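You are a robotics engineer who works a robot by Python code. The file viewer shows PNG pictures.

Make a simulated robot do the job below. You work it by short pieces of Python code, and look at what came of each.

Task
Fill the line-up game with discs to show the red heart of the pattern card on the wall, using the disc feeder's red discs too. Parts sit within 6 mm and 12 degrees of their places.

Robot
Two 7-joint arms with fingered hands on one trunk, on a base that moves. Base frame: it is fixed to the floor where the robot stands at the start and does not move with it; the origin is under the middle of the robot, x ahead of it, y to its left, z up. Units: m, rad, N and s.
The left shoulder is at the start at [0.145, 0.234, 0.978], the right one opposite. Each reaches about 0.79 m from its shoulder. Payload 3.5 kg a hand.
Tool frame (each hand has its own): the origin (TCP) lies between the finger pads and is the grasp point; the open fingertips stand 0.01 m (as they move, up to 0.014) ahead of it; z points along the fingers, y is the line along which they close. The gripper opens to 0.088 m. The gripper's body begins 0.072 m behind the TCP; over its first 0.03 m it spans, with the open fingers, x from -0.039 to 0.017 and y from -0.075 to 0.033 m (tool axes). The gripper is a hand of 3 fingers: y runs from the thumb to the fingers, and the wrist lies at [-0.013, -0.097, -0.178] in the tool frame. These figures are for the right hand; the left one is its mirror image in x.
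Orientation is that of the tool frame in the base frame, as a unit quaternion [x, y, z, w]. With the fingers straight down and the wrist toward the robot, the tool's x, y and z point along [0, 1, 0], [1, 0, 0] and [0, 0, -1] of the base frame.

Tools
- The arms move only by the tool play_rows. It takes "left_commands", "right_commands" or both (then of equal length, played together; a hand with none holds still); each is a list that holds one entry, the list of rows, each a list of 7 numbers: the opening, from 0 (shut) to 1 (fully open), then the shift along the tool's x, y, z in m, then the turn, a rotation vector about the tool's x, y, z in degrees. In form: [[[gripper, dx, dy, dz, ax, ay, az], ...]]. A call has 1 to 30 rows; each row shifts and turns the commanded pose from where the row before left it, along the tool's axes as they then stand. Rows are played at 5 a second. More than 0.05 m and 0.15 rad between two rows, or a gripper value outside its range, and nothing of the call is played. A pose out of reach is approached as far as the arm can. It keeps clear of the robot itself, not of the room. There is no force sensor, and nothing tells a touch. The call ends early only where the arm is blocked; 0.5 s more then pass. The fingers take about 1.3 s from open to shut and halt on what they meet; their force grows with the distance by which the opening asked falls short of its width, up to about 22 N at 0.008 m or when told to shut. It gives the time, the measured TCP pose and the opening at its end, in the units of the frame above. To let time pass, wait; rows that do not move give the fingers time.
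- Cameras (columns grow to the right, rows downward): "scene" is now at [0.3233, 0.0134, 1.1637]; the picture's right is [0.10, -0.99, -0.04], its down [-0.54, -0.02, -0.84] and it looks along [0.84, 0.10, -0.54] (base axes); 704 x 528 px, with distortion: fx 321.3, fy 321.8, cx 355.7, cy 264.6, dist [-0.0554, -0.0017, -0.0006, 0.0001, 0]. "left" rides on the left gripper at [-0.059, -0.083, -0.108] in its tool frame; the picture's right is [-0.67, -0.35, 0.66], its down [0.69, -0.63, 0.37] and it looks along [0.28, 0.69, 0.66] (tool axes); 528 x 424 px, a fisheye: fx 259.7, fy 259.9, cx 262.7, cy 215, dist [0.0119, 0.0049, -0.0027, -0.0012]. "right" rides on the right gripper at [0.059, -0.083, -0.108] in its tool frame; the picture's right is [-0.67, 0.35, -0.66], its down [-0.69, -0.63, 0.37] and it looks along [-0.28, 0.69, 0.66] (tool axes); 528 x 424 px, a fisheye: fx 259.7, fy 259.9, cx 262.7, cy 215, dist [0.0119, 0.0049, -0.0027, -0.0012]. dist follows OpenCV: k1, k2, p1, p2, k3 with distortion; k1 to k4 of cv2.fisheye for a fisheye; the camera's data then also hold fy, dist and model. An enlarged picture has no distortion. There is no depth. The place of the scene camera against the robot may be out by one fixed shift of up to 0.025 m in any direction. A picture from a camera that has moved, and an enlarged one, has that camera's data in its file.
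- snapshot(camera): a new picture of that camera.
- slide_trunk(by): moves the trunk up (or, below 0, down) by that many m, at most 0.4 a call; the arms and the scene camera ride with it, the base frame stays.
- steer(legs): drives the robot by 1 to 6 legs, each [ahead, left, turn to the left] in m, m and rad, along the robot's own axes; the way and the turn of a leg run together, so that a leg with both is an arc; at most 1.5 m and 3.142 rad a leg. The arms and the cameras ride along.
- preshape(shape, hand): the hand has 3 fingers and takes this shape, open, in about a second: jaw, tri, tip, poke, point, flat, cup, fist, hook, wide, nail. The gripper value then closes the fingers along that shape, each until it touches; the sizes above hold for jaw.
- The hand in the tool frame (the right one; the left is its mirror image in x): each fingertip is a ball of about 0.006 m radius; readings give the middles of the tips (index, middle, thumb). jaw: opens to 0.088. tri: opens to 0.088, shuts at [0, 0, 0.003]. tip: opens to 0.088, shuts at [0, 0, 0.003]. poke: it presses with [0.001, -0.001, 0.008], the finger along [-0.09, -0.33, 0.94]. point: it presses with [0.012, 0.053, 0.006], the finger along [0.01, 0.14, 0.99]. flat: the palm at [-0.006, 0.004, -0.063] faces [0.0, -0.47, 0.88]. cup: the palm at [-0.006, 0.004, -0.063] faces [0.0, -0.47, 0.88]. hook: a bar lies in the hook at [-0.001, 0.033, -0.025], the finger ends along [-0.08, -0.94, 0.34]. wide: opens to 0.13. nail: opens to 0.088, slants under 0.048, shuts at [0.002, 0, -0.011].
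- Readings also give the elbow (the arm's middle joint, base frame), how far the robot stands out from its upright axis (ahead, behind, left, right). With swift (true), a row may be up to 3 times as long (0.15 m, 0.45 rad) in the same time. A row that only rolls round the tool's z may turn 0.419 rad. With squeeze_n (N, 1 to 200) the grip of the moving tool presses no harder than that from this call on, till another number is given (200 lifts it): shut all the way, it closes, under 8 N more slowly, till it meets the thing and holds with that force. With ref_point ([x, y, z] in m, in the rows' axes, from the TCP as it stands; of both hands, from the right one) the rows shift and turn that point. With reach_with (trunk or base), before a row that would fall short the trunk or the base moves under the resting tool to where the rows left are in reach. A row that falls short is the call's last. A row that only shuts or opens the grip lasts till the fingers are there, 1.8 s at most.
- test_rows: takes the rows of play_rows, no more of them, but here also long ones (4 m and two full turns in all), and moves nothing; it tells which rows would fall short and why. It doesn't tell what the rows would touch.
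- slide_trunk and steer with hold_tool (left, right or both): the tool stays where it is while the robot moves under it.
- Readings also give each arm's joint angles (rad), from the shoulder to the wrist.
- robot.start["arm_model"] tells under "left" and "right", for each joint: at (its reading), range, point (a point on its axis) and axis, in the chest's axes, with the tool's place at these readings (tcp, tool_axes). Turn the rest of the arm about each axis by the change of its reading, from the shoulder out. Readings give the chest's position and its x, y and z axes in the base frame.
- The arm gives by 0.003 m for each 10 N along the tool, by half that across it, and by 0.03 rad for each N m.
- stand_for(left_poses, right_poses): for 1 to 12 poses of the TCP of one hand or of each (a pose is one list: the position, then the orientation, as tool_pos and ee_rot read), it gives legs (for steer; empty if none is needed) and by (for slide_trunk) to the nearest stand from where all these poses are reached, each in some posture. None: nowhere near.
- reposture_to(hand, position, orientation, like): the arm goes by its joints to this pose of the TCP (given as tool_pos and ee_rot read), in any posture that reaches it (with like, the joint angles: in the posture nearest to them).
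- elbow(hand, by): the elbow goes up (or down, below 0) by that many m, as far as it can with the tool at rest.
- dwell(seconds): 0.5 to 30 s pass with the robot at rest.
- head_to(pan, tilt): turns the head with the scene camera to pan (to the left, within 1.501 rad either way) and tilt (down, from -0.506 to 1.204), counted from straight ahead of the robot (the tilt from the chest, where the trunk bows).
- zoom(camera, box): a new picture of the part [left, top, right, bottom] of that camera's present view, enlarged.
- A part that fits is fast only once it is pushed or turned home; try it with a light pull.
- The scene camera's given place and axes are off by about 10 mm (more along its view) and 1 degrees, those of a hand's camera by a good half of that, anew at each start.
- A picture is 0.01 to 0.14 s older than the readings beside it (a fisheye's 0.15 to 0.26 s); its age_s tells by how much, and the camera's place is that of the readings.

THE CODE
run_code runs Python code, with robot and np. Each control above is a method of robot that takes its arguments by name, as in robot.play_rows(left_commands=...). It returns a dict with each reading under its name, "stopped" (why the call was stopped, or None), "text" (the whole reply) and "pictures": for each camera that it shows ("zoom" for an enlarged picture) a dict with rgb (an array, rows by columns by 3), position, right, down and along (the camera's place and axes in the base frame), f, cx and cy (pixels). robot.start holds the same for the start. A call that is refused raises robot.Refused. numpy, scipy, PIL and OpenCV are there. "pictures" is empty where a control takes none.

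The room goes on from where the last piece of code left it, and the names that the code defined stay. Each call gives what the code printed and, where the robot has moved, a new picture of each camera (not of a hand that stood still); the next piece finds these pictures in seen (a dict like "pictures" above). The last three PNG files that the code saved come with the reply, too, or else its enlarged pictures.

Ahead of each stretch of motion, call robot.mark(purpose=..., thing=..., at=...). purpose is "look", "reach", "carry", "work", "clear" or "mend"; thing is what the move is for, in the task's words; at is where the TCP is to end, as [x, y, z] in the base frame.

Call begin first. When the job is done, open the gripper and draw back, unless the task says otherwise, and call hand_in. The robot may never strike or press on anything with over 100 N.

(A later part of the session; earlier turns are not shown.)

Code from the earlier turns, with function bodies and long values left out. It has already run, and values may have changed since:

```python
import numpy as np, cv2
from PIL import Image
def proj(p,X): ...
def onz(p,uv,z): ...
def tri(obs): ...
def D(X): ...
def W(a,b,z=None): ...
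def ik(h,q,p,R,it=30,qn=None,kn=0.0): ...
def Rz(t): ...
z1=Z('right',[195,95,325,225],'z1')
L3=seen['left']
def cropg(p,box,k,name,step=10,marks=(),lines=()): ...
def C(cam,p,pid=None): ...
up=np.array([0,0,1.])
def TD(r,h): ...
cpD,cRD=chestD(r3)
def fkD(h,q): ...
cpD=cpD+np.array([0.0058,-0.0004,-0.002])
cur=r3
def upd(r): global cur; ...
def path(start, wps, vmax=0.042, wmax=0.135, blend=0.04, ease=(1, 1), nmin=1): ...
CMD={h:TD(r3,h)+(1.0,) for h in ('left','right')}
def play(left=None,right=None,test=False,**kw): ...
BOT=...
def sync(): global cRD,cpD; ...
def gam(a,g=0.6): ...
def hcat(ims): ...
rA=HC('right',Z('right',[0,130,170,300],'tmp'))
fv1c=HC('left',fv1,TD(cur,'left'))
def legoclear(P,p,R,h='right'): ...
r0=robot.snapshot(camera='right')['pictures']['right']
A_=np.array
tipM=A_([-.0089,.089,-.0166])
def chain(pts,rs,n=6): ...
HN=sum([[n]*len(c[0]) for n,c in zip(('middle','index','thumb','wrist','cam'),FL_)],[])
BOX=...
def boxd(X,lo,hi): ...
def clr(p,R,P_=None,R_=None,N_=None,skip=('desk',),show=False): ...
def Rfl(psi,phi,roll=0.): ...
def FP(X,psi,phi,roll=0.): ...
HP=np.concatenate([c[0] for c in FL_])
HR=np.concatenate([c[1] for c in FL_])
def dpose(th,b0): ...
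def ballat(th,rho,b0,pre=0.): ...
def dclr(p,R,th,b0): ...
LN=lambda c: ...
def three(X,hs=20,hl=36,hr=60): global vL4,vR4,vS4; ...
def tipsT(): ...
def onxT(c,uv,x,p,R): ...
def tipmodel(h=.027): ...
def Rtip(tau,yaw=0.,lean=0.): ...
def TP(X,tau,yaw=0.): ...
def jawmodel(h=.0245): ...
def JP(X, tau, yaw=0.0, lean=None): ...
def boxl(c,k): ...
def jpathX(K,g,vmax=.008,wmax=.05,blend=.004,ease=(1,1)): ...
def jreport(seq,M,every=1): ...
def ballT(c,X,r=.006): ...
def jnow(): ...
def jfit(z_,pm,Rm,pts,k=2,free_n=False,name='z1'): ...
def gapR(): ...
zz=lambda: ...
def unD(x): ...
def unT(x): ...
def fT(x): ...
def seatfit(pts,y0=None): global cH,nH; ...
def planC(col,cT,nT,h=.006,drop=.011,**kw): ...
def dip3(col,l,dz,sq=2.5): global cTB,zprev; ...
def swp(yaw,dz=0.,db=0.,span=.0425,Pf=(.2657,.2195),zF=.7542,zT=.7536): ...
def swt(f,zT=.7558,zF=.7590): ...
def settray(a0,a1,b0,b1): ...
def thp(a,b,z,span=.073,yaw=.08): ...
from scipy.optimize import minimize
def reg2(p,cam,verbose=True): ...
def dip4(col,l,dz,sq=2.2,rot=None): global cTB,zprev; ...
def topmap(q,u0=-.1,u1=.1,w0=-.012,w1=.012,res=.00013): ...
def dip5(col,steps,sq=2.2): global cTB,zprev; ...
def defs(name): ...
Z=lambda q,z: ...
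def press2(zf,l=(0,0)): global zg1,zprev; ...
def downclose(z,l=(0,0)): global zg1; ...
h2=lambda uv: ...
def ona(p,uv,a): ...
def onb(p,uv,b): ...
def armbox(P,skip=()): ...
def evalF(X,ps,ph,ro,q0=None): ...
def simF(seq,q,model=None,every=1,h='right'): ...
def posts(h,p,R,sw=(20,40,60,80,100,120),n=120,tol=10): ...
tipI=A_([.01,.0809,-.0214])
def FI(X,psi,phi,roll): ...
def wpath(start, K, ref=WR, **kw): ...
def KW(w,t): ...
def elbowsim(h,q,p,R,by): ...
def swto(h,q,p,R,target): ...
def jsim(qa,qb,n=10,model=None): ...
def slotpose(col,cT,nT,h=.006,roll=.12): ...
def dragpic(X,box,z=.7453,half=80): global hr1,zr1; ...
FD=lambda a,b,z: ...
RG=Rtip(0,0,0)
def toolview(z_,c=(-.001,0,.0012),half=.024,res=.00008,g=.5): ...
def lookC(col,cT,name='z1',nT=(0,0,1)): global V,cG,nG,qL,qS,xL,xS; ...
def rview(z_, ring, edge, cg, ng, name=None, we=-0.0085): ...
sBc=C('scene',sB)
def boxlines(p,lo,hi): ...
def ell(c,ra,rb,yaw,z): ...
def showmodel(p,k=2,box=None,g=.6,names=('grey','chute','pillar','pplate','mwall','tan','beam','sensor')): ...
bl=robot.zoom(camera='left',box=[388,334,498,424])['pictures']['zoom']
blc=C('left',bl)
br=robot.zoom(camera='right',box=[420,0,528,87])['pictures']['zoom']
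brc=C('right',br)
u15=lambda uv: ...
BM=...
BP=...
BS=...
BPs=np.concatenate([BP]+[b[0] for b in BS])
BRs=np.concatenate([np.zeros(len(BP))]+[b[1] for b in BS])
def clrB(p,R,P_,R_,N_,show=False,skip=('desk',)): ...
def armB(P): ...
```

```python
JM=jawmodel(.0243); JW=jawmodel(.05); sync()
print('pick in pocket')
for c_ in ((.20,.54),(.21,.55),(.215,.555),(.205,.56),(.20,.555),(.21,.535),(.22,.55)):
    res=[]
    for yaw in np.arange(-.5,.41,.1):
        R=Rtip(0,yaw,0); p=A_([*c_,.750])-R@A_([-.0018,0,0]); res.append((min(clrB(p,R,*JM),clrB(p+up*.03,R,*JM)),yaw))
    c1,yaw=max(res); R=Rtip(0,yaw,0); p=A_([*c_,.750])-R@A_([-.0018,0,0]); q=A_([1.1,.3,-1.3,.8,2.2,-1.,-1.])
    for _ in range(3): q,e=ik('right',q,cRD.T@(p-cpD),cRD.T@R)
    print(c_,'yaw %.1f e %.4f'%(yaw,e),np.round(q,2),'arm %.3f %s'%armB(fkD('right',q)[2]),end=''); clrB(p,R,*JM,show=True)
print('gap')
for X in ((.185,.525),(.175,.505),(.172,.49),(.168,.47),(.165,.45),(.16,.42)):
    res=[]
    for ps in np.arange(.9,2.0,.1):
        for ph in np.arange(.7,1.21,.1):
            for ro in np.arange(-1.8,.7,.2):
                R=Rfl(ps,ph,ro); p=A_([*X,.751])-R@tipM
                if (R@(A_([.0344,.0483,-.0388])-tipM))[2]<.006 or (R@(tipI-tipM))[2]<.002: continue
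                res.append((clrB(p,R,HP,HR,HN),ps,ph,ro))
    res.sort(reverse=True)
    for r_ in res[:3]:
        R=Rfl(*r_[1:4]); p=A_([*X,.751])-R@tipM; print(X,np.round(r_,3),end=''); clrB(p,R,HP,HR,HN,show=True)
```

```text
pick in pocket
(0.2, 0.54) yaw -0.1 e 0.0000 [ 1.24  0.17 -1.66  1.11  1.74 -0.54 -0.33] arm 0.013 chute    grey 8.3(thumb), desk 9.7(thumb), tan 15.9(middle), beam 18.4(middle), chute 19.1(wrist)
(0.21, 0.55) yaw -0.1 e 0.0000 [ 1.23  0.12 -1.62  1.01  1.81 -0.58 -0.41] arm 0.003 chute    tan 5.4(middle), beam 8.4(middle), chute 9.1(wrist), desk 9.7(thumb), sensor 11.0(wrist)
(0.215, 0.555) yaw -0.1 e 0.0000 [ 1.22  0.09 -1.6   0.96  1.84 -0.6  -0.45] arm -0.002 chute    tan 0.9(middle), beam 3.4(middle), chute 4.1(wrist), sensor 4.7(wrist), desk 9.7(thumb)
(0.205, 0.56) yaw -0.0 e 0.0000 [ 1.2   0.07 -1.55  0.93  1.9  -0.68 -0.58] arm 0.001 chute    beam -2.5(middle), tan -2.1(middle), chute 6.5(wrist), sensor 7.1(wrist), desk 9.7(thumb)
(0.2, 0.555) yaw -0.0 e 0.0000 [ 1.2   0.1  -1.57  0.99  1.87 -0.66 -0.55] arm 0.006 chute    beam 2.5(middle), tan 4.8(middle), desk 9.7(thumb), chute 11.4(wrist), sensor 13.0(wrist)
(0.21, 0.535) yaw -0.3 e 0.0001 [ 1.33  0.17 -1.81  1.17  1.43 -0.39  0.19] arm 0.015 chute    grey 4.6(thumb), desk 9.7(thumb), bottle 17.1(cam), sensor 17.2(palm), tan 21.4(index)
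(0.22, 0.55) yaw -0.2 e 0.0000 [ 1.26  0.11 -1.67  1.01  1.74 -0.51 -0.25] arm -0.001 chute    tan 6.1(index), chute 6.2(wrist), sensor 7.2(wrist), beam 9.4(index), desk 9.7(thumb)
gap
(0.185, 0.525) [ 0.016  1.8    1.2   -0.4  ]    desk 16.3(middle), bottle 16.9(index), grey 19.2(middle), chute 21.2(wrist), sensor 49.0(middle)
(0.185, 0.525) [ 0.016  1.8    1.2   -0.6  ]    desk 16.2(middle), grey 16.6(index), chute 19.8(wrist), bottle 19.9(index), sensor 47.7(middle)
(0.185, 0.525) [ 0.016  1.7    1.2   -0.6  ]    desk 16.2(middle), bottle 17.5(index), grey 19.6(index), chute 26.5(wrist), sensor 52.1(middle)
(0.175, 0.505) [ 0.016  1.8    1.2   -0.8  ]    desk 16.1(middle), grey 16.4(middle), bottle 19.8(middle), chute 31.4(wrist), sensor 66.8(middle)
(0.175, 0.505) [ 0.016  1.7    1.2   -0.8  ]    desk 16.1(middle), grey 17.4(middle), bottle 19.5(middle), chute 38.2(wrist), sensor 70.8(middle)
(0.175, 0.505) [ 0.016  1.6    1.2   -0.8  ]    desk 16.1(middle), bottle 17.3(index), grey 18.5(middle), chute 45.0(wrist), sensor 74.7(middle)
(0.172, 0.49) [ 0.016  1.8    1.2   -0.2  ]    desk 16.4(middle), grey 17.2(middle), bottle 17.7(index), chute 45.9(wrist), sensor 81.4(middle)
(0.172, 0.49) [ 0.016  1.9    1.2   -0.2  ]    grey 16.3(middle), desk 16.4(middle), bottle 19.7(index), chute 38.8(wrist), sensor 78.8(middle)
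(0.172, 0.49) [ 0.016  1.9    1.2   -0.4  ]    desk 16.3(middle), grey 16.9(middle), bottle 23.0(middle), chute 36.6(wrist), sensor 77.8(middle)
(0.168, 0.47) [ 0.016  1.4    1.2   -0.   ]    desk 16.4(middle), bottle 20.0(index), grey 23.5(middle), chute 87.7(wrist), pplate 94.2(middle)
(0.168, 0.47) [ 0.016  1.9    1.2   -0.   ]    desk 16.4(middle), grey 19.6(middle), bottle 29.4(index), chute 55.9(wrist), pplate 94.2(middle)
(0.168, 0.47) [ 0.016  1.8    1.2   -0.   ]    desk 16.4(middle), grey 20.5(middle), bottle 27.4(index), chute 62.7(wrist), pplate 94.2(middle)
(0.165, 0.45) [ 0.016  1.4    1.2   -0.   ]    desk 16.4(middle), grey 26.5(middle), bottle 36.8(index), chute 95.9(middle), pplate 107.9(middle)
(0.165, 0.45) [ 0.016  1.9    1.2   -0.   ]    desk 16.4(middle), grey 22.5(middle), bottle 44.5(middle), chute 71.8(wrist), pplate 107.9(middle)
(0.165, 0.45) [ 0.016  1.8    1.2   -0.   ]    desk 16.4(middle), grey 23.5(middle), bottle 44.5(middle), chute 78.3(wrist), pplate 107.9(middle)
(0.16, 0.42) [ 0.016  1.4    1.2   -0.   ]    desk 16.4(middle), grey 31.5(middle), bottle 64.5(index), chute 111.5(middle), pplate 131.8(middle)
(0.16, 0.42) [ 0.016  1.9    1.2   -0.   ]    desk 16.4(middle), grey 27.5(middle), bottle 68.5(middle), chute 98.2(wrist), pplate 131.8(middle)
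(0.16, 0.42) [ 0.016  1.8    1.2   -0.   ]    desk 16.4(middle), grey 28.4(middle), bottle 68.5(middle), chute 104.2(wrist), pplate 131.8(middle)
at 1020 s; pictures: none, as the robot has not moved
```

```python
ps_=robot.snapshot(camera='scene')['pictures']['scene']; psc=C('scene',ps_)
print('green plate',[np.round(D(onz(psc,uv,.742)),3).tolist() for uv in ((383,356),(427,375),(410,422),(362,400))])
WP=A_([(.249,.578),(.228,.563),(.203,.545),(.184,.523),(.175,.50),(.171,.475),(.170,.44),(.170,.40),(.175,.355),(.20,.315),(.245,.29)])
tipT_=A_([.0344,.0483,-.0388])
def cost(x,ret=False):
    O=x.reshape(-1,3); cs=[]
    for X,o in zip(WP,O):
        R=Rfl(*o); p=A_([*X,.750])-R@tipM; cs.append(min(clrB(p,R,HP[HR>.0064],HR[HR>.0064],[n for n,r_ in zip(HN,HR) if r_>.0064],skip=('desk',)),(R@(tipI-tipM))[2]+.014,(R@(tipT_-tipM))[2]+.004))
    cs=A_(cs)
    if ret: return cs
    return (np.maximum(0,.0165-cs)**2).sum()*1e5+(np.diff(O,axis=0)**2).sum()*6+(np.maximum(0,O[:,1]-1.0)**2).sum()*60+((O[-1]-[1.45,.8,-.1])**2).sum()*2
x0=A_([[1.15,.85,-.2],[1.3,.95,-.3],[1.5,1.0,-.55],[1.7,1.05,-.55],[1.7,1.05,-.6],[1.65,1.0,-.4],[1.55,.95,-.2],[1.5,.9,-.1],[1.5,.85,-.1],[1.5,.85,-.1],[1.5,.85,-.1]])
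O=x0.copy()
def one(i,o):
    R=Rfl(*o); p=A_([*WP[i],.750])-R@tipM; c_=min(clrB(p,R,HP,HR,HN,skip=('desk',)) if False else clrB(p,R,HP,HR,HN),(R@(tipI-tipM))[2]+.014,(R@(tipT_-tipM))[2]+.004)
    nb=[O[j] for j in (i-1,i+1) if 0<=j<len(O)]+([A_([1.5,.85,-.1])] if i==len(O)-1 else [])
    return max(0,.0145-c_)**2*2e5+sum(((o-n_)**2).sum() for n_ in nb)*5+max(0,o[1]-1.0)**2*60
for it in range(4):
    for i in range(len(O)): O[i]=minimize(lambda o:one(i,o),O[i],method='Nelder-Mead',options=dict(xatol=.01,fatol=.005,maxfev=90,initial_simplex=O[i]+np.vstack([np.zeros(3),np.eye(3)*.05]))).x
for X,o in zip(WP,O):
    R=Rfl(*o); print(X,np.round(o,2),'idx %.1f th %.1f'%((R@(tipI-tipM))[2]*1e3,(R@(tipT_-tipM))[2]*1e3),end=''); clrB(A_([*X,.750])-R@tipM,R,HP,HR,HN,show=True)
```

```text
green plate [[0.153, 0.32, 0.742], [0.102, 0.243, 0.742], [0.024, 0.297, 0.742], [0.076, 0.376, 0.742]]
[0.249 0.578] [ 1.18  0.87 -0.33] idx 2.1 th 19.6    mplate 13.3(middle), sensor 13.3(middle), desk 13.4(index), tan 17.6(middle), mwall 17.9(middle)
[0.228 0.563] [ 1.34  0.97 -0.39] idx 2.7 th 22.8    desk 14.4(index), grey 16.2(thumb), chute 16.6(wrist), sensor 23.8(middle), bottle 25.5(thumb)
[0.203 0.545] [ 1.5   1.01 -0.48] idx 2.4 th 23.1    desk 14.4(index), bottle 14.4(thumb), grey 17.1(index), chute 24.9(wrist), sensor 44.0(middle)
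[0.184 0.523] [ 1.57  1.03 -0.55] idx 2.2 th 23.2    grey 13.8(middle), bottle 13.8(index), desk 14.3(index), chute 41.6(wrist), pplate 64.9(middle)
[0.175 0.5  ] [ 1.58  1.   -0.45] idx 2.5 th 23.2    desk 14.5(index), bottle 14.5(index), grey 16.7(middle), chute 64.3(wrist), pplate 76.3(middle)
[0.171 0.475] [ 1.56  0.97 -0.36] idx 3.0 th 23.7    desk 14.6(middle), grey 20.8(middle), bottle 28.0(index), chute 84.6(middle), pplate 89.1(middle)
[0.17 0.44] [ 1.54  0.96 -0.29] idx 3.6 th 24.7    desk 14.5(middle), grey 21.8(middle), bottle 56.3(middle), chute 99.6(middle), pplate 110.5(middle)
[0.17 0.4 ] [ 1.53  0.95 -0.23] idx 4.1 th 25.5    desk 14.5(middle), grey 21.7(middle), bottle 91.2(middle), tleft 105.4(thumb), tnear 105.4(thumb)
[0.175 0.355] [ 1.53  0.94 -0.18] idx 4.5 th 26.2    desk 14.5(middle), grey 22.3(middle), tleft 78.7(thumb), tnear 78.7(thumb), tfar 124.6(middle)
[0.2   0.315] [ 1.52  0.93 -0.15] idx 4.7 th 26.5    desk 14.4(middle), grey 49.2(middle), tleft 50.2(thumb), tnear 50.2(thumb), tfar 93.1(middle)
[0.245 0.29 ] [ 1.51  0.91 -0.12] idx 4.9 th 26.4    desk 14.3(middle), tleft 24.8(thumb), tnear 25.1(thumb), tfar 50.0(middle), grey 74.2(middle)
at 1020 s; pictures: none, as the robot has not moved
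```

```python
WP[-1]=(.24,.292); WP[-2]=(.20,.318)
pl,Rl=TD(cur,'left'); MIR=A_([-1,1,1.]); JL=jawmodel(.027); LP_=pl+(JL[0]*MIR)@Rl.T
def simB(seq,q,model=None,every=1,tip=None):
    q=A_(q,dtype=float); m=model or (HP,HR,HN); worst=[9,9,9,9]
    for i,(p,R,g) in enumerate(seq):
        q0=q; q,e=ik('right',q,cRD.T@(p-cpD),cRD.T@R); P=fkD('right',q)[2]; ab=armB(P); c_=min(clrB(p,R,*m),clr(p,R,*m,skip=('desk',)) if p[1]<.36 else 9)
        X=np.concatenate([p+m[0]@R.T,np.linspace(P[3],P[5],10),np.linspace(P[5],P[6],3)]); r_=np.r_[m[1],[.05]*10,[.045]*3]; lh=(np.linalg.norm(X[:,None]-LP_[None],axis=2)-r_[:,None]-JL[1][None]).min(); lg=legoclear(P,p,R)
        worst=np.minimum(worst,[c_,ab[0],lh,lg])
        if every and (i%every==0 or i==len(seq)-1): print(i,'tip',np.round(p+R@(tipM if tip is None else tip),3),np.round(q,2),'dq %.2f e %.4f'%(np.abs(q-q0).max(),e),'elb',np.round(P[3],2),'arm %.3f %s'%ab,'lego %.3f left %.3f hand %.1f'%(lg,lh,c_*1e3))
    print('worst hand/arm/left/lego',np.round(A_(worst)*1e3,1)); return q
FO=lambda X,z,o:FP((X[0],X[1],z),*o)
p,R,g=CMD['right']; sync(); qc=A_(cur['right_joint angles'])
pre=FO((.222,.42),.85,O[1]); way=path(CMD['right'],[(p+A_([-.04,0,.006]),R,.46),(pre[0],pre[1],.46)],vmax=.03,wmax=.135,blend=.02); q1=simB(way,qc,model=jawmodel(.027),every=2)
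sin_=path(pre,[FO((.226,.52),.81,O[1]),FO((.243,.571),.778,O[0]),FO((.249,.578),.767,O[0])],vmax=.02,blend=.012); q2=simB(sin_,q1,every=2)
dr=path(sin_[-1],[FO(X,.750,o) for X,o in zip(WP,O)],vmax=.009,blend=.005); q3=simB(dr,q2,every=5)
```

```text
0 tip [0.358 0.266 0.958] [ 0.49  0.82 -0.65  1.44  0.12  0.44 -0.93] dq 0.07 e 0.0000 elb [-0.06 -0.01  1.01] arm 0.101 frame lego 0.055 left 0.232 hand 8.8
2 tip [0.321 0.278 0.955] [ 0.39  0.9  -0.62  1.68  0.2   0.21 -0.86] dq 0.16 e 0.0000 elb [-0.09 -0.03  1.01] arm 0.142 frame lego 0.035 left 0.217 hand 42.7
4 tip [0.304 0.306 0.937] [ 0.46  0.99 -0.74  1.86  0.38 -0.17 -0.67] dq 0.19 e 0.0000 elb [-0.08 -0.04  1.04] arm 0.161 frame lego 0.032 left 0.196 hand 35.3
6 tip [0.286 0.335 0.917] [ 0.62  1.03 -0.9   1.97  0.62 -0.5  -0.51] dq 0.16 e 0.0000 elb [-0.05 -0.04  1.06] arm 0.172 frame lego 0.048 left 0.179 hand 50.1
8 tip [0.267 0.363 0.896] [ 0.79  1.   -1.02  1.99  0.91 -0.8  -0.39] dq 0.14 e 0.0000 elb [-0.02 -0.03  1.08] arm 0.173 postL lego 0.074 left 0.163 hand 81.1
10 tip [0.246 0.39  0.874] [ 0.94  0.91 -1.12  1.94  1.2  -1.03 -0.28] dq 0.14 e 0.0000 elb [ 0.02 -0.    1.09] arm 0.164 postL lego 0.103 left 0.151 hand 88.4
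12 tip [0.226 0.416 0.854] [ 1.06  0.8  -1.21  1.83  1.46 -1.2  -0.2 ] dq 0.13 e 0.0000 elb [0.05 0.03 1.1 ] arm 0.135 bottle lego 0.132 left 0.122 hand 63.9
13 tip [0.222 0.42  0.85 ] [ 1.07  0.78 -1.22  1.8   1.51 -1.23 -0.19] dq 0.04 e 0.0000 elb [0.06 0.04 1.1 ] arm 0.130 bottle lego 0.137 left 0.117 hand 60.3
worst hand/arm/left/lego [  8.8 100.6 116.9  28.7]
0 tip [0.222 0.426 0.848] [ 1.08  0.76 -1.22  1.79  1.5  -1.23 -0.18] dq 0.02 e 0.0001 elb [0.06 0.04 1.1 ] arm 0.124 bottle lego 0.140 left 0.113 hand 45.3
2 tip [0.224 0.462 0.833] [ 1.09  0.64 -1.25  1.71  1.45 -1.23 -0.14] dq 0.06 e 0.0000 elb [0.07 0.07 1.08] arm 0.093 bottle lego 0.152 left 0.092 hand 32.0
4 tip [0.225 0.499 0.819] [ 1.1   0.52 -1.27  1.61  1.4  -1.22 -0.12] dq 0.06 e 0.0000 elb [0.08 0.11 1.07] arm 0.066 bottle lego 0.144 left 0.071 hand 28.1
6 tip [0.23  0.533 0.802] [ 1.08  0.4  -1.28  1.51  1.32 -1.18 -0.06] dq 0.05 e 0.0000 elb [0.08 0.14 1.05] arm 0.043 bottle lego 0.126 left 0.057 hand 18.7
8 tip [0.24  0.563 0.783] [ 1.03  0.3  -1.28  1.4   1.18 -1.1   0.05] dq 0.07 e 0.0000 elb [0.07 0.16 1.03] arm 0.023 bottle lego 0.104 left 0.060 hand 14.2
10 tip [0.249 0.578 0.767] [ 1.02  0.23 -1.28  1.29  1.14 -1.04  0.03] dq 0.04 e 0.0001 elb [0.07 0.18 1.03] arm 0.014 chute lego 0.097 left 0.064 hand 10.9
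worst hand/arm/left/lego [10.9 14.4 57.1 97. ]
0 tip [0.249 0.578 0.764] [ 1.02  0.23 -1.28  1.28  1.14 -1.04  0.03] dq 0.01 e 0.0000 elb [0.07 0.18 1.02] arm 0.014 chute lego 0.096 left 0.066 hand 11.6
5 tip [0.212 0.552 0.75 ] [ 1.07  0.28 -1.35  1.3   1.33 -1.1  -0.36] dq 0.12 e 0.0000 elb [0.08 0.17 1.04] arm 0.016 chute lego 0.111 left 0.064 hand 14.4
10 tip [0.179 0.509 0.75 ] [ 1.04  0.42 -1.37  1.48  1.37 -1.11 -0.5 ] dq 0.03 e 0.0001 elb [0.07 0.13 1.04] arm 0.051 chute lego 0.112 left 0.093 hand 13.2
15 tip [0.171 0.472 0.75 ] [ 0.98  0.55 -1.35  1.59  1.37 -1.08 -0.42] dq 0.03 e 0.0001 elb [0.06 0.09 1.04] arm 0.081 grey lego 0.096 left 0.129 hand 14.6
20 tip [0.17  0.429 0.75 ] [ 0.93  0.68 -1.33  1.66  1.41 -1.04 -0.41] dq 0.02 e 0.0001 elb [0.04 0.05 1.05] arm 0.092 grey lego 0.076 left 0.162 hand 14.6
25 tip [0.172 0.385 0.75 ] [ 0.89  0.79 -1.31  1.69  1.48 -1.   -0.48] dq 0.02 e 0.0001 elb [0.02 0.02 1.06] arm 0.117 grey lego 0.042 left 0.196 hand 14.5
30 tip [0.184 0.342 0.75 ] [ 0.86  0.88 -1.28  1.66  1.59 -0.97 -0.61] dq 0.03 e 0.0002 elb [ 0.01 -0.    1.07] arm 0.147 grey lego 0.012 left 0.229 hand 14.5
35 tip [0.214 0.309 0.75 ] [ 0.86  0.89 -1.24  1.52  1.76 -0.99 -0.79] dq 0.04 e 0.0000 elb [ 0.01 -0.    1.07] arm 0.129 frame lego -0.001 left 0.251 hand 12.8
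39 tip [0.24  0.292 0.75 ] [ 0.88  0.86 -1.2   1.38  1.87 -1.03 -0.9 ] dq 0.01 e 0.0000 elb [0.01 0.   1.07] arm 0.104 frame lego 0.010 left 0.263 hand 14.3
worst hand/arm/left/lego [11.6 10.5 63.5 -1.1]
at 1020 s; pictures: none, as the robot has not moved
```

```python
O[6]=(1.58,.96,-.2); O[7]=(1.65,.98,-.05); O[8]=(1.75,1.0,.1); O[9]=(1.78,1.0,.2); O[10]=(1.72,.98,.2)
dr=path(sin_[-1],[FO(X,.750,o) for X,o in zip(WP,O)],vmax=.009,blend=.005); q3=simB(dr,q2,every=4)
for X,o in zip(WP[6:],O[6:]): clrB(*FO(X,.75,o)[:2],HP,HR,HN,show=True); clr(*FO(X,.75,o)[:2],show=True)
P=fkD('right',q2)[2]; print(np.round(P,3))
pe=dr[-1]; pk=A_([.24,.293,.79]); s3=path(pe,[(pe[0]+up*.025,pe[1],1.),(pk,RG,1.)],vmax=.02,wmax=.135,blend=.01); q4=simB(s3,q3,every=2)
```

```text
0 tip [0.249 0.578 0.764] [ 1.02  0.23 -1.28  1.28  1.14 -1.04  0.03] dq 0.01 e 0.0000 elb [0.07 0.18 1.02] arm 0.014 chute lego 0.096 left 0.066 hand 11.6
4 tip [0.226 0.562 0.75 ] [ 1.06  0.25 -1.33  1.26  1.29 -1.08 -0.23] dq 0.10 e 0.0000 elb [0.07 0.18 1.04] arm 0.012 chute lego 0.107 left 0.064 hand 14.4
8 tip [0.185 0.524 0.75 ] [ 1.07  0.36 -1.38  1.42  1.36 -1.12 -0.53] dq 0.04 e 0.0000 elb [0.08 0.15 1.05] arm 0.037 chute lego 0.117 left 0.078 hand 13.5
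12 tip [0.174 0.496 0.75 ] [ 1.02  0.47 -1.36  1.53  1.37 -1.1  -0.47] dq 0.03 e 0.0001 elb [0.07 0.11 1.04] arm 0.065 chute lego 0.106 left 0.108 hand 14.6
16 tip [0.171 0.465 0.75 ] [ 0.97  0.57 -1.35  1.6   1.39 -1.08 -0.41] dq 0.02 e 0.0001 elb [0.05 0.08 1.04] arm 0.081 grey lego 0.094 left 0.133 hand 14.7
20 tip [0.17  0.431 0.75 ] [ 0.94  0.66 -1.33  1.63  1.48 -1.07 -0.39] dq 0.03 e 0.0001 elb [0.04 0.06 1.05] arm 0.091 grey lego 0.083 left 0.154 hand 14.7
24 tip [0.17  0.396 0.75 ] [ 0.94  0.73 -1.33  1.63  1.6  -1.11 -0.43] dq 0.03 e 0.0002 elb [0.04 0.04 1.06] arm 0.108 grey lego 0.064 left 0.171 hand 14.7
28 tip [0.174 0.361 0.75 ] [ 0.95  0.79 -1.32  1.59  1.73 -1.15 -0.5 ] dq 0.03 e 0.0002 elb [0.03 0.02 1.07] arm 0.129 grey lego 0.046 left 0.190 hand 14.8
32 tip [0.193 0.329 0.75 ] [ 0.96  0.81 -1.3   1.49  1.85 -1.2  -0.58] dq 0.03 e 0.0000 elb [0.03 0.02 1.07] arm 0.118 frame lego 0.035 left 0.209 hand 14.8
36 tip [0.222 0.304 0.75 ] [ 0.96  0.81 -1.26  1.36  1.95 -1.23 -0.68] dq 0.04 e 0.0002 elb [0.04 0.02 1.07] arm 0.092 frame lego 0.033 left 0.229 hand 14.7
39 tip [0.24  0.292 0.75 ] [ 0.97  0.79 -1.24  1.26  2.   -1.25 -0.73] dq 0.02 e 0.0000 elb [0.04 0.03 1.07] arm 0.077 frame lego 0.039 left 0.241 hand 14.7
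worst hand/arm/left/lego [11.6 10.5 63.5 31.7]
    desk 14.6(middle), grey 20.8(middle), bottle 56.3(middle), chute 98.4(middle), pplate 110.5(middle)
    desk 14.6(middle), grey 20.8(middle), lego 95.1(cam), chute 98.4(middle), pplate 110.5(middle)
    desk 14.7(middle), grey 19.1(middle), bottle 91.2(middle), tleft 108.9(thumb), tnear 108.9(thumb)
    desk 14.7(middle), grey 19.1(middle), lego 75.3(cam), tnear 108.9(thumb), tleft 108.9(thumb)
    desk 14.8(middle), grey 22.3(middle), tleft 83.8(thumb), tnear 83.8(thumb), tfar 120.5(middle)
    desk 14.8(middle), grey 22.3(middle), lego 57.1(cam), tnear 83.8(thumb), tleft 83.8(thumb)
    desk 14.8(middle), grey 46.2(middle), tleft 59.0(thumb), tnear 59.0(thumb), tfar 89.9(middle)
    desk 14.8(middle), grey 46.2(middle), lego 49.7(cam), tnear 59.0(thumb), tleft 59.0(thumb)
    desk 14.7(middle), tleft 37.6(thumb), tnear 37.8(thumb), tfar 53.8(middle), grey 72.2(middle)
    desk 14.7(middle), tleft 37.6(thumb), tnear 37.8(thumb), tfar 53.8(middle), lego 56.1(cam)
[[-0.191  0.259  1.196]
 [-0.177  0.194  1.203]
 [-0.105  0.182  1.15 ]
 [ 0.067  0.182  1.025]
 [ 0.121  0.254  0.992]
 [ 0.191  0.432  0.957]
 [ 0.205  0.455  0.908]]
0 tip [0.24  0.292 0.756] [ 0.97  0.8  -1.24  1.28  2.   -1.26 -0.72] dq 0.02 e 0.0000 elb [0.04 0.02 1.08] arm 0.079 frame lego 0.042 left 0.239 hand 20.3
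2 tip [0.242 0.307 0.78 ] [ 0.98  0.83 -1.22  1.35  2.02 -1.25 -0.7 ] dq 0.03 e 0.0000 elb [0.04 0.02 1.08] arm 0.084 frame lego 0.055 left 0.228 hand 44.7
4 tip [0.245 0.344 0.793] [ 0.95  0.79 -1.17  1.37  2.01 -1.16 -0.75] dq 0.04 e 0.0000 elb [0.04 0.02 1.07] arm 0.087 frame lego 0.059 left 0.212 hand 23.1
6 tip [0.248 0.377 0.805] [ 0.92  0.75 -1.13  1.37  2.01 -1.09 -0.81] dq 0.03 e 0.0000 elb [0.03 0.03 1.06] arm 0.089 frame lego 0.068 left 0.197 hand 17.4
7 tip [0.249 0.382 0.807] [ 0.91  0.74 -1.12  1.37  2.01 -1.08 -0.82] dq 0.01 e 0.0001 elb [0.03 0.03 1.06] arm 0.089 frame lego 0.070 left 0.194 hand 19.3
worst hand/arm/left/lego [ 14.   78.6 194.3  41.7]
at 1020 s; pictures: none, as the robot has not moved
```

```python
import inspect, linecache
ks=sorted([k for k in linecache.cache if k.startswith('code')],key=lambda s:int(s[4:]) if s[4:].isdigit() else 0)
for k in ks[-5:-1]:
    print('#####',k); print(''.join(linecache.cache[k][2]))
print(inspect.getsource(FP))
q=simB(way,cur['right_joints'] if 'right_joints' in cur else None,every=2) if 'right_joints' in cur else print(cur.keys())
```

```text
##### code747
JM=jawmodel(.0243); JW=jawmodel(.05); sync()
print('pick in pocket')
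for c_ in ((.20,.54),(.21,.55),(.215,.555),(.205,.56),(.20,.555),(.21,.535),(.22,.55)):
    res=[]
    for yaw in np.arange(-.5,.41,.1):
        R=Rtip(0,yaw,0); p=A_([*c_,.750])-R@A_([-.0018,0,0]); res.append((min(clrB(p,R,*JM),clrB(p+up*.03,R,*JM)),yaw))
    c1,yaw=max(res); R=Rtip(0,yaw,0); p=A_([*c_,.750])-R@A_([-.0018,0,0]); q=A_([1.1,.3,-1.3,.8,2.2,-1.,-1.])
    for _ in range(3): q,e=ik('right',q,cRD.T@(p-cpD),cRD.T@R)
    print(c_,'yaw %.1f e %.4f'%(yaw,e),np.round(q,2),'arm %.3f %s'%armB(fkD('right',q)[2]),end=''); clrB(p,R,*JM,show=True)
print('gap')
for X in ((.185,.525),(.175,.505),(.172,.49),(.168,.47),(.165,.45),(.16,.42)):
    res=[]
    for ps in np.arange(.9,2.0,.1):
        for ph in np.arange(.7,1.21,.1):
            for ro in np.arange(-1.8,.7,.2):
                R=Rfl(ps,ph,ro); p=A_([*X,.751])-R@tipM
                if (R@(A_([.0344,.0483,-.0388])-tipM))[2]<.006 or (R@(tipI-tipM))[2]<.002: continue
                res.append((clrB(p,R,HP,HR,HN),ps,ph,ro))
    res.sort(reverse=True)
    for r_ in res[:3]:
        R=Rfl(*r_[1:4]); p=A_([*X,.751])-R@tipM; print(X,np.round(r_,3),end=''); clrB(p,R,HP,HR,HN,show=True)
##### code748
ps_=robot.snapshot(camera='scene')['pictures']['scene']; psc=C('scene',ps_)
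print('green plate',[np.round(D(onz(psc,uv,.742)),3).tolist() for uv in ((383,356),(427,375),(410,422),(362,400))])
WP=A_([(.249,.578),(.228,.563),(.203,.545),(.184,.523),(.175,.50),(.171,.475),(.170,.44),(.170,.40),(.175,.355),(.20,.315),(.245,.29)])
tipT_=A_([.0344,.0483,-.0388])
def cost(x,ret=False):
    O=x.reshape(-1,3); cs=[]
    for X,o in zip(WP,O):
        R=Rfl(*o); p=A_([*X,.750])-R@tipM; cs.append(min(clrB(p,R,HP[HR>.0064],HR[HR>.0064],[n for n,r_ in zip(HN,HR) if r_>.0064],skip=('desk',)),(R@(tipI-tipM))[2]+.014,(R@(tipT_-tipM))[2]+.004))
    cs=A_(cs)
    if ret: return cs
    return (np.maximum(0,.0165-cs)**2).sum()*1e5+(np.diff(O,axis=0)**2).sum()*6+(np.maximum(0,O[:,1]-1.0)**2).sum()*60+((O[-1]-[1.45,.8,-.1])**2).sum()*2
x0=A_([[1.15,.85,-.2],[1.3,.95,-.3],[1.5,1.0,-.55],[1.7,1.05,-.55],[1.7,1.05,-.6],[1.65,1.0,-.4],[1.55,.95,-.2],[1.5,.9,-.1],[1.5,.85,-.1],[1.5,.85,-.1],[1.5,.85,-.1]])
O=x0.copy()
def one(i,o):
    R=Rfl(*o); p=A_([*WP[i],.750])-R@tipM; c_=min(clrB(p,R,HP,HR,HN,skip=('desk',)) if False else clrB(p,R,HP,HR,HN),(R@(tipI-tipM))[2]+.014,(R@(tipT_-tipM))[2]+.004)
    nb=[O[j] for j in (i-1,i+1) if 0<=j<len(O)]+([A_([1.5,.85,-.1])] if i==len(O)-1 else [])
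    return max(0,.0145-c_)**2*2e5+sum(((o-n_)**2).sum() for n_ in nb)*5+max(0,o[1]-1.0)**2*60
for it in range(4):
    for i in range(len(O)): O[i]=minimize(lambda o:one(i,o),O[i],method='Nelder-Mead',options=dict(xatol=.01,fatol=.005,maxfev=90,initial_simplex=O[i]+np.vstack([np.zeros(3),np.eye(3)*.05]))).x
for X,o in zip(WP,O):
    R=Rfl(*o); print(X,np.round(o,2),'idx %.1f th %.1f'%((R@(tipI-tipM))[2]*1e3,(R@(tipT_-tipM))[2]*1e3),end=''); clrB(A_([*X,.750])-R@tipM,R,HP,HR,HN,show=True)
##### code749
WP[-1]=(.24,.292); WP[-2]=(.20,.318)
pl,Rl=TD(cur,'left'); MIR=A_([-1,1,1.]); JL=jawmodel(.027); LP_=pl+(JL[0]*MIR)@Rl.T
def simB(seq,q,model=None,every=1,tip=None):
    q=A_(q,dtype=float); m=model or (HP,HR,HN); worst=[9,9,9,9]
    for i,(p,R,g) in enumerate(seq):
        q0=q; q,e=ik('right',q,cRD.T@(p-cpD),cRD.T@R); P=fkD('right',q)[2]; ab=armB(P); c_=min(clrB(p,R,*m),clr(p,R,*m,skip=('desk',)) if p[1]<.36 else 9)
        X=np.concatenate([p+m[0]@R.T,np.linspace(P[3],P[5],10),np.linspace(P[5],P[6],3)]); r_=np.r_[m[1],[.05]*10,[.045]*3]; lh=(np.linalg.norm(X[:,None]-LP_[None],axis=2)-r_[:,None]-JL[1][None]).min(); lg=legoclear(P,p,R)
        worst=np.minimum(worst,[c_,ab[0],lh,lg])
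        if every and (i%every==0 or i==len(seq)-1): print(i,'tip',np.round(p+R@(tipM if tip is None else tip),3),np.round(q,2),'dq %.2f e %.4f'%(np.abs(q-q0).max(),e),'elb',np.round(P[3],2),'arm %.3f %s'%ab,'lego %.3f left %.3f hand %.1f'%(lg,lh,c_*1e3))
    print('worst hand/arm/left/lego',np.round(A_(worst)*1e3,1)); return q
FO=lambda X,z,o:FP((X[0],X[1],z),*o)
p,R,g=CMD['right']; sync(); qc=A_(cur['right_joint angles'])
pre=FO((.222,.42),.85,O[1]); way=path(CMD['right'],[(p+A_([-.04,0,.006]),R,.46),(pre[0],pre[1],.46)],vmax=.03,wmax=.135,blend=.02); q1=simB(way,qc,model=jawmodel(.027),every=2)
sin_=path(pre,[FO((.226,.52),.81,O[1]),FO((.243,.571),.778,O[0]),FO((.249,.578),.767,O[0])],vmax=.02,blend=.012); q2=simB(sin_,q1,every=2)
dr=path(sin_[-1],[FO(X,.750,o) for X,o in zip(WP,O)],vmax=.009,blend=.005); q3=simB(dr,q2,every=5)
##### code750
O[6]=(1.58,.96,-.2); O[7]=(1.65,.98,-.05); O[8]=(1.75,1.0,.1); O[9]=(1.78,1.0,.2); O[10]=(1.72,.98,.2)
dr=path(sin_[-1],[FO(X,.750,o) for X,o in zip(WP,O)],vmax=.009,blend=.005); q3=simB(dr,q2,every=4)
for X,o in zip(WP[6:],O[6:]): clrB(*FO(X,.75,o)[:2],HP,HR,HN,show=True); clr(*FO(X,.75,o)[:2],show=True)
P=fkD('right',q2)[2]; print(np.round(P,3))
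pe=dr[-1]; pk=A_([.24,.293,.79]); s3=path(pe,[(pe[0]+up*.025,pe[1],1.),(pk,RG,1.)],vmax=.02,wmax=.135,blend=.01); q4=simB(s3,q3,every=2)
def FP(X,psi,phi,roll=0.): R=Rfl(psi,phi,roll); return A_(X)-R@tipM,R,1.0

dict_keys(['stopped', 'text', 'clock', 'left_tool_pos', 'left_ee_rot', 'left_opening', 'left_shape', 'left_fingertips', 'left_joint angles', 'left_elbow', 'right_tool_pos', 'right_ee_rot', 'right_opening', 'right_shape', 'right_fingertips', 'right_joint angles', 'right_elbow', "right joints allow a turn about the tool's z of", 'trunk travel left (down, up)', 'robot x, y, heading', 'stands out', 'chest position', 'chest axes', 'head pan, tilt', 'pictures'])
at 1020 s; pictures: none, as the robot has not moved
```

```python
qc=A_(cur['right_joint angles']); q1=simB(way,qc,model=jawmodel(.027),every=4); q2=simB(sin_,q1,every=3)
robot.mark(purpose="mend",thing="fallen cream disc behind the bottle",at=[float(x) for x in W(*sin_[-1][0])])
play(right=way,squeeze_n=12)
upd(robot.preshape(shape='flat',hand='right')); CMD['right']=(CMD['right'][0],CMD['right'][1],1.0)
print(np.round(cur['right_joint angles'],2),np.round(q1,2),cur['right_fingertips'],cur['right_opening'])
q2=simB(sin_,A_(cur['right_joint angles']),every=2)
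```

```text
0 tip [0.358 0.266 0.958] [ 0.49  0.82 -0.65  1.44  0.12  0.44 -0.93] dq 0.07 e 0.0000 elb [-0.06 -0.01  1.01] arm 0.101 frame lego 0.055 left 0.232 hand 8.8
4 tip [0.304 0.306 0.937] [ 0.46  0.99 -0.74  1.86  0.38 -0.17 -0.67] dq 0.19 e 0.0000 elb [-0.08 -0.04  1.04] arm 0.161 frame lego 0.032 left 0.196 hand 35.3
8 tip [0.267 0.363 0.896] [ 0.79  1.   -1.02  1.99  0.91 -0.8  -0.39] dq 0.14 e 0.0000 elb [-0.02 -0.03  1.08] arm 0.173 postL lego 0.074 left 0.163 hand 81.1
12 tip [0.226 0.416 0.854] [ 1.06  0.8  -1.21  1.83  1.46 -1.2  -0.2 ] dq 0.13 e 0.0000 elb [0.05 0.03 1.1 ] arm 0.135 bottle lego 0.132 left 0.122 hand 63.9
13 tip [0.222 0.42  0.85 ] [ 1.07  0.78 -1.22  1.8   1.51 -1.23 -0.19] dq 0.04 e 0.0000 elb [0.06 0.04 1.1 ] arm 0.130 bottle lego 0.137 left 0.117 hand 60.3
worst hand/arm/left/lego [  8.8 100.6 116.9  28.7]
0 tip [0.222 0.426 0.848] [ 1.08  0.76 -1.22  1.79  1.5  -1.23 -0.18] dq 0.02 e 0.0001 elb [0.06 0.04 1.1 ] arm 0.124 bottle lego 0.140 left 0.113 hand 45.3
3 tip [0.224 0.48  0.826] [ 1.09  0.58 -1.26  1.67  1.42 -1.23 -0.13] dq 0.06 e 0.0000 elb [0.08 0.09 1.08] arm 0.079 bottle lego 0.148 left 0.082 hand 31.3
6 tip [0.23  0.533 0.802] [ 1.08  0.4  -1.28  1.51  1.32 -1.18 -0.06] dq 0.05 e 0.0000 elb [0.08 0.14 1.05] arm 0.043 bottle lego 0.126 left 0.057 hand 18.7
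9 tip [0.246 0.575 0.772] [ 1.02  0.25 -1.28  1.33  1.14 -1.06  0.06] dq 0.07 e 0.0000 elb [0.07 0.18 1.03] arm 0.019 chute lego 0.098 left 0.063 hand 12.3
10 tip [0.249 0.578 0.767] [ 1.02  0.23 -1.28  1.29  1.14 -1.04  0.03] dq 0.04 e 0.0001 elb [0.07 0.18 1.03] arm 0.014 chute lego 0.097 left 0.064 hand 10.9
worst hand/arm/left/lego [10.9 14.4 57.1 97. ]
right t=1023.2 [0.2217 0.3267 0.8548] err [ 1.7 -2.7 -2.9] open 0.0408 tips [0.0057, 0.0274, 0.0029] [0.0, -0.0267, 0.0023] q [ 1.11  0.79 -1.27  1.79  1.51 -1.18 -0.22]
[ 1.1   0.79 -1.27  1.79  1.51 -1.17 -0.22] [ 1.07  0.78 -1.22  1.8   1.51 -1.23 -0.19] [[0.0091, 0.076, -0.0164], [-0.0096, 0.0841, -0.0118], [0.0396, 0.0446, -0.0376]] 0.0804
0 tip [0.222 0.426 0.848] [ 1.11  0.77 -1.27  1.79  1.5  -1.18 -0.18] dq 0.04 e 0.0001 elb [0.06 0.04 1.1 ] arm 0.124 bottle lego 0.140 left 0.113 hand 45.3
2 tip [0.224 0.462 0.833] [ 1.12  0.65 -1.29  1.71  1.45 -1.18 -0.14] dq 0.06 e 0.0000 elb [0.08 0.07 1.09] arm 0.093 bottle lego 0.158 left 0.092 hand 32.0
4 tip [0.225 0.499 0.819] [ 1.13  0.53 -1.31  1.61  1.41 -1.18 -0.11] dq 0.06 e 0.0000 elb [0.08 0.11 1.08] arm 0.066 bottle lego 0.151 left 0.071 hand 28.1
6 tip [0.23  0.533 0.802] [ 1.11  0.41 -1.32  1.51  1.33 -1.14 -0.05] dq 0.05 e 0.0000 elb [0.08 0.14 1.06] arm 0.043 bottle lego 0.135 left 0.057 hand 18.7
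8 tip [0.24  0.563 0.783] [ 1.06  0.31 -1.32  1.4   1.2  -1.07  0.07] dq 0.07 e 0.0000 elb [0.08 0.16 1.04] arm 0.023 bottle lego 0.112 left 0.060 hand 14.2
10 tip [0.249 0.578 0.767] [ 1.05  0.24 -1.32  1.29  1.16 -1.01  0.05] dq 0.04 e 0.0001 elb [0.07 0.18 1.03] arm 0.014 chute lego 0.104 left 0.064 hand 10.9
worst hand/arm/left/lego [ 10.9  14.4  57.1 104.3]
at 1024 s; pictures: scene, right
```

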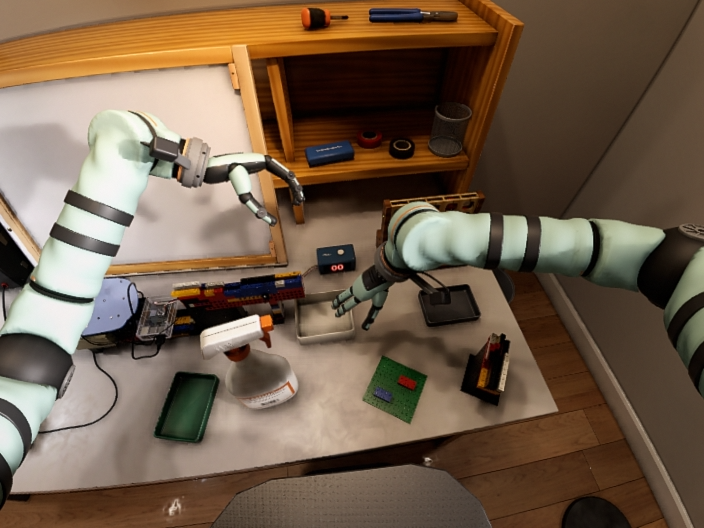

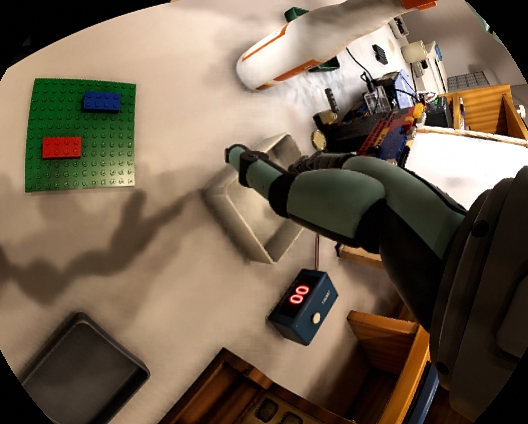

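```python
print(np.round(tipM,4),np.round(tipI,4))
dragpic((.252,.580,.745),(.19,.31,.50,.64),half=50)
```

```text
[-0.0089  0.089  -0.0166] [ 0.01    0.0809 -0.0214]
tips [[0.2071, 0.4026, 0.8457], [0.226, 0.4111, 0.8432], [0.1736, 0.3751, 0.8677]] err [ 2.7 -3.  -3.7]
at 1024 s; pictures: z1.png
```

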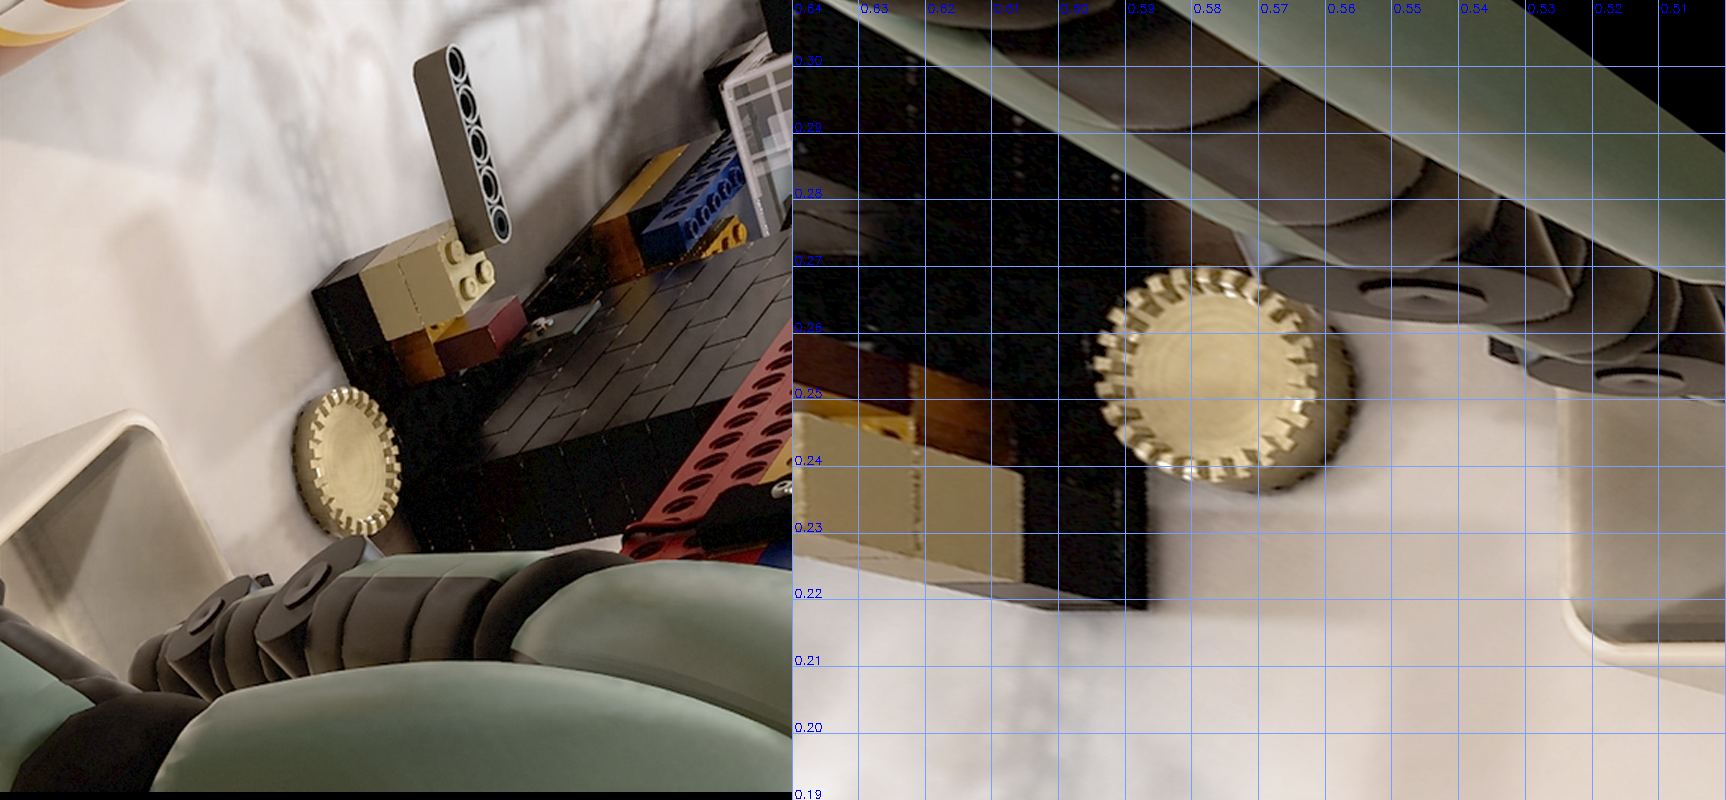

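```python
sync(); print(cur['right_fingertips'],cur['right_opening'],cur['clock']); pm,Rm=TD(cur,'right'); print(np.round(pm-CMD['right'][0],4), np.round(pm+Rm@A_(cur['right_fingertips'][1]),4))
```

```text
[[0.0091, 0.076, -0.0164], [-0.0096, 0.0841, -0.0118], [0.0396, 0.0446, -0.0376]] 0.0804 1024.1
[ 0.0018 -0.0025 -0.0034] [0.2252 0.4116 0.8434]
at 1024 s; pictures: none, as the robot has not moved
```

```python
play(right=sin_+[sin_[-1]]*2)
print(cur['right_fingertips'],cur['right_opening'])
dragpic((.252,.578,.75),(.19,.31,.50,.64))
```

```text
right t=1026.8 [0.2277 0.4882 0.7608] err [-0.4 -1.3 -4.7] open 0.0804 tips [0.0099, 0.0813, -0.0213] [0.0341, 0.0478, -0.0401] q [ 1.04  0.24 -1.32  1.28  1.16 -1.    0.03]
[[0.0099, 0.0813, -0.0213], [-0.0093, 0.0886, -0.0163], [0.0341, 0.0478, -0.0401]] 0.0804
tips [[0.2288, 0.5733, 0.7638], [0.2496, 0.5768, 0.7617], [0.1964, 0.5479, 0.7829]] err [ 0.6 -0.8 -5.1]
at 1027 s; pictures: scene, right, z1.png
```

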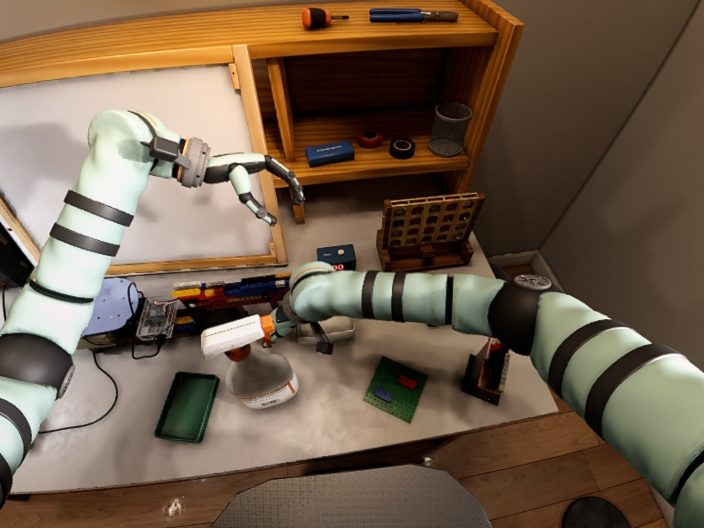

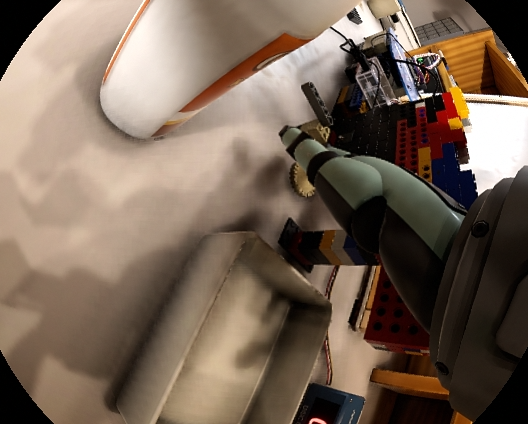

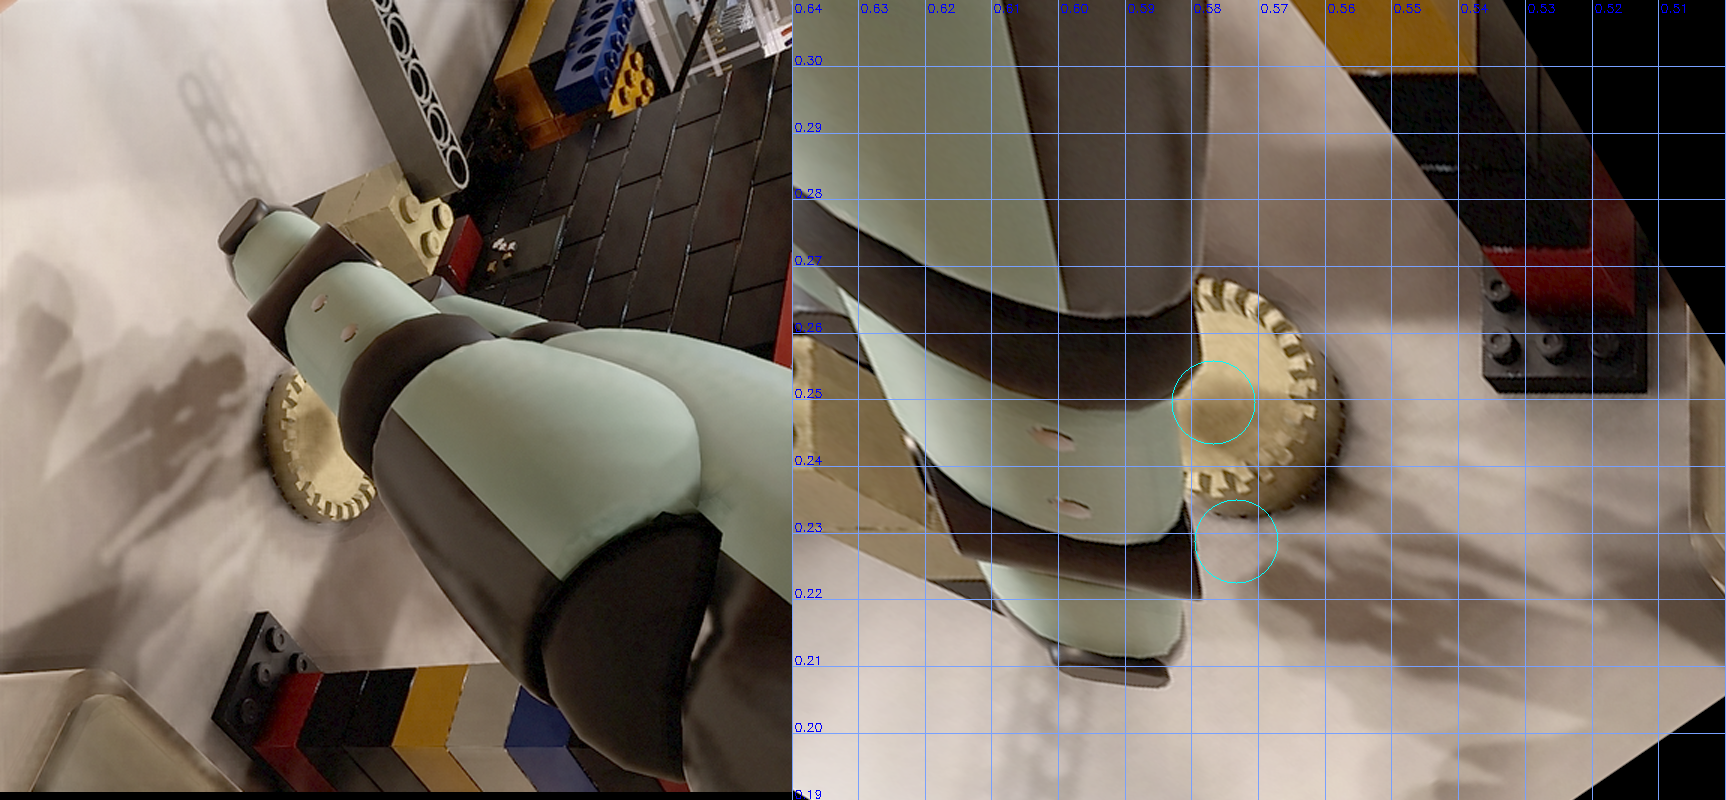

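```python
zc=.7518
Xm=(WP[1]+WP[2])/2; Om=(O[1]+O[2])/2
a0=FO((.2495,.578),zc,O[0])
s=path(CMD['right'],[a0],vmax=.007)+path(a0,[FO(WP[1],zc,O[1]),FO(Xm,zc,Om)],vmax=.0075,blend=.005)
s+= [s[-1]]*2
qq=simB(s,A_(cur['right_joint angles']),every=2)
robot.mark(purpose="mend",thing="slide the fallen cream disc out from behind the bottle",at=[float(x) for x in W(*s[-1][0])])
play(right=s)
dragpic((*Xm,.75),(.16,.28,.49,.63))
```

```text
0 tip [0.249 0.578 0.765] [ 1.05  0.24 -1.32  1.29  1.16 -1.01  0.05] dq 0.01 e 0.0000 elb [0.07 0.18 1.03] arm 0.014 chute lego 0.103 left 0.065 hand 11.3
2 tip [0.249 0.578 0.754] [ 1.03  0.22 -1.32  1.25  1.14 -0.98  0.02] dq 0.02 e 0.0001 elb [0.07 0.19 1.03] arm 0.012 chute lego 0.098 left 0.073 hand 12.7
4 tip [0.247 0.577 0.752] [ 1.04  0.22 -1.33  1.24  1.16 -0.98 -0.01] dq 0.02 e 0.0000 elb [0.07 0.19 1.03] arm 0.011 chute lego 0.099 left 0.073 hand 13.6
6 tip [0.234 0.568 0.752] [ 1.07  0.24 -1.35  1.26  1.26 -1.03 -0.14] dq 0.07 e 0.0000 elb [0.08 0.18 1.04] arm 0.011 chute lego 0.110 left 0.065 hand 15.9
8 tip [0.218 0.556 0.752] [ 1.1   0.27 -1.37  1.29  1.33 -1.07 -0.29] dq 0.07 e 0.0001 elb [0.08 0.18 1.04] arm 0.015 chute lego 0.117 left 0.062 hand 15.8
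10 tip [0.216 0.554 0.752] [ 1.1   0.28 -1.38  1.3   1.34 -1.07 -0.31] dq 0.00 e 0.0000 elb [0.08 0.17 1.05] arm 0.016 chute lego 0.118 left 0.063 hand 15.8
11 tip [0.216 0.554 0.752] [ 1.1   0.28 -1.38  1.3   1.34 -1.07 -0.31] dq 0.00 e 0.0000 elb [0.08 0.17 1.05] arm 0.016 chute lego 0.118 left 0.063 hand 15.8
worst hand/arm/left/lego [11.3 10.7 62.2 97.6]
right t=1029.3 [0.2266 0.4641 0.7595] err [ 2.7  0.1 -2.3] open 0.0804 tips [0.0099, 0.0813, -0.0213] [0.0341, 0.0478, -0.0401] q [ 1.09  0.28 -1.37  1.29  1.34 -1.05 -0.34]
tips [[0.1994, 0.5431, 0.7519], [0.2174, 0.553, 0.7496], [0.1758, 0.511, 0.7736]] err [ 2.3 -0.8 -3. ]
at 1029 s; pictures: scene, right, z1.png
```

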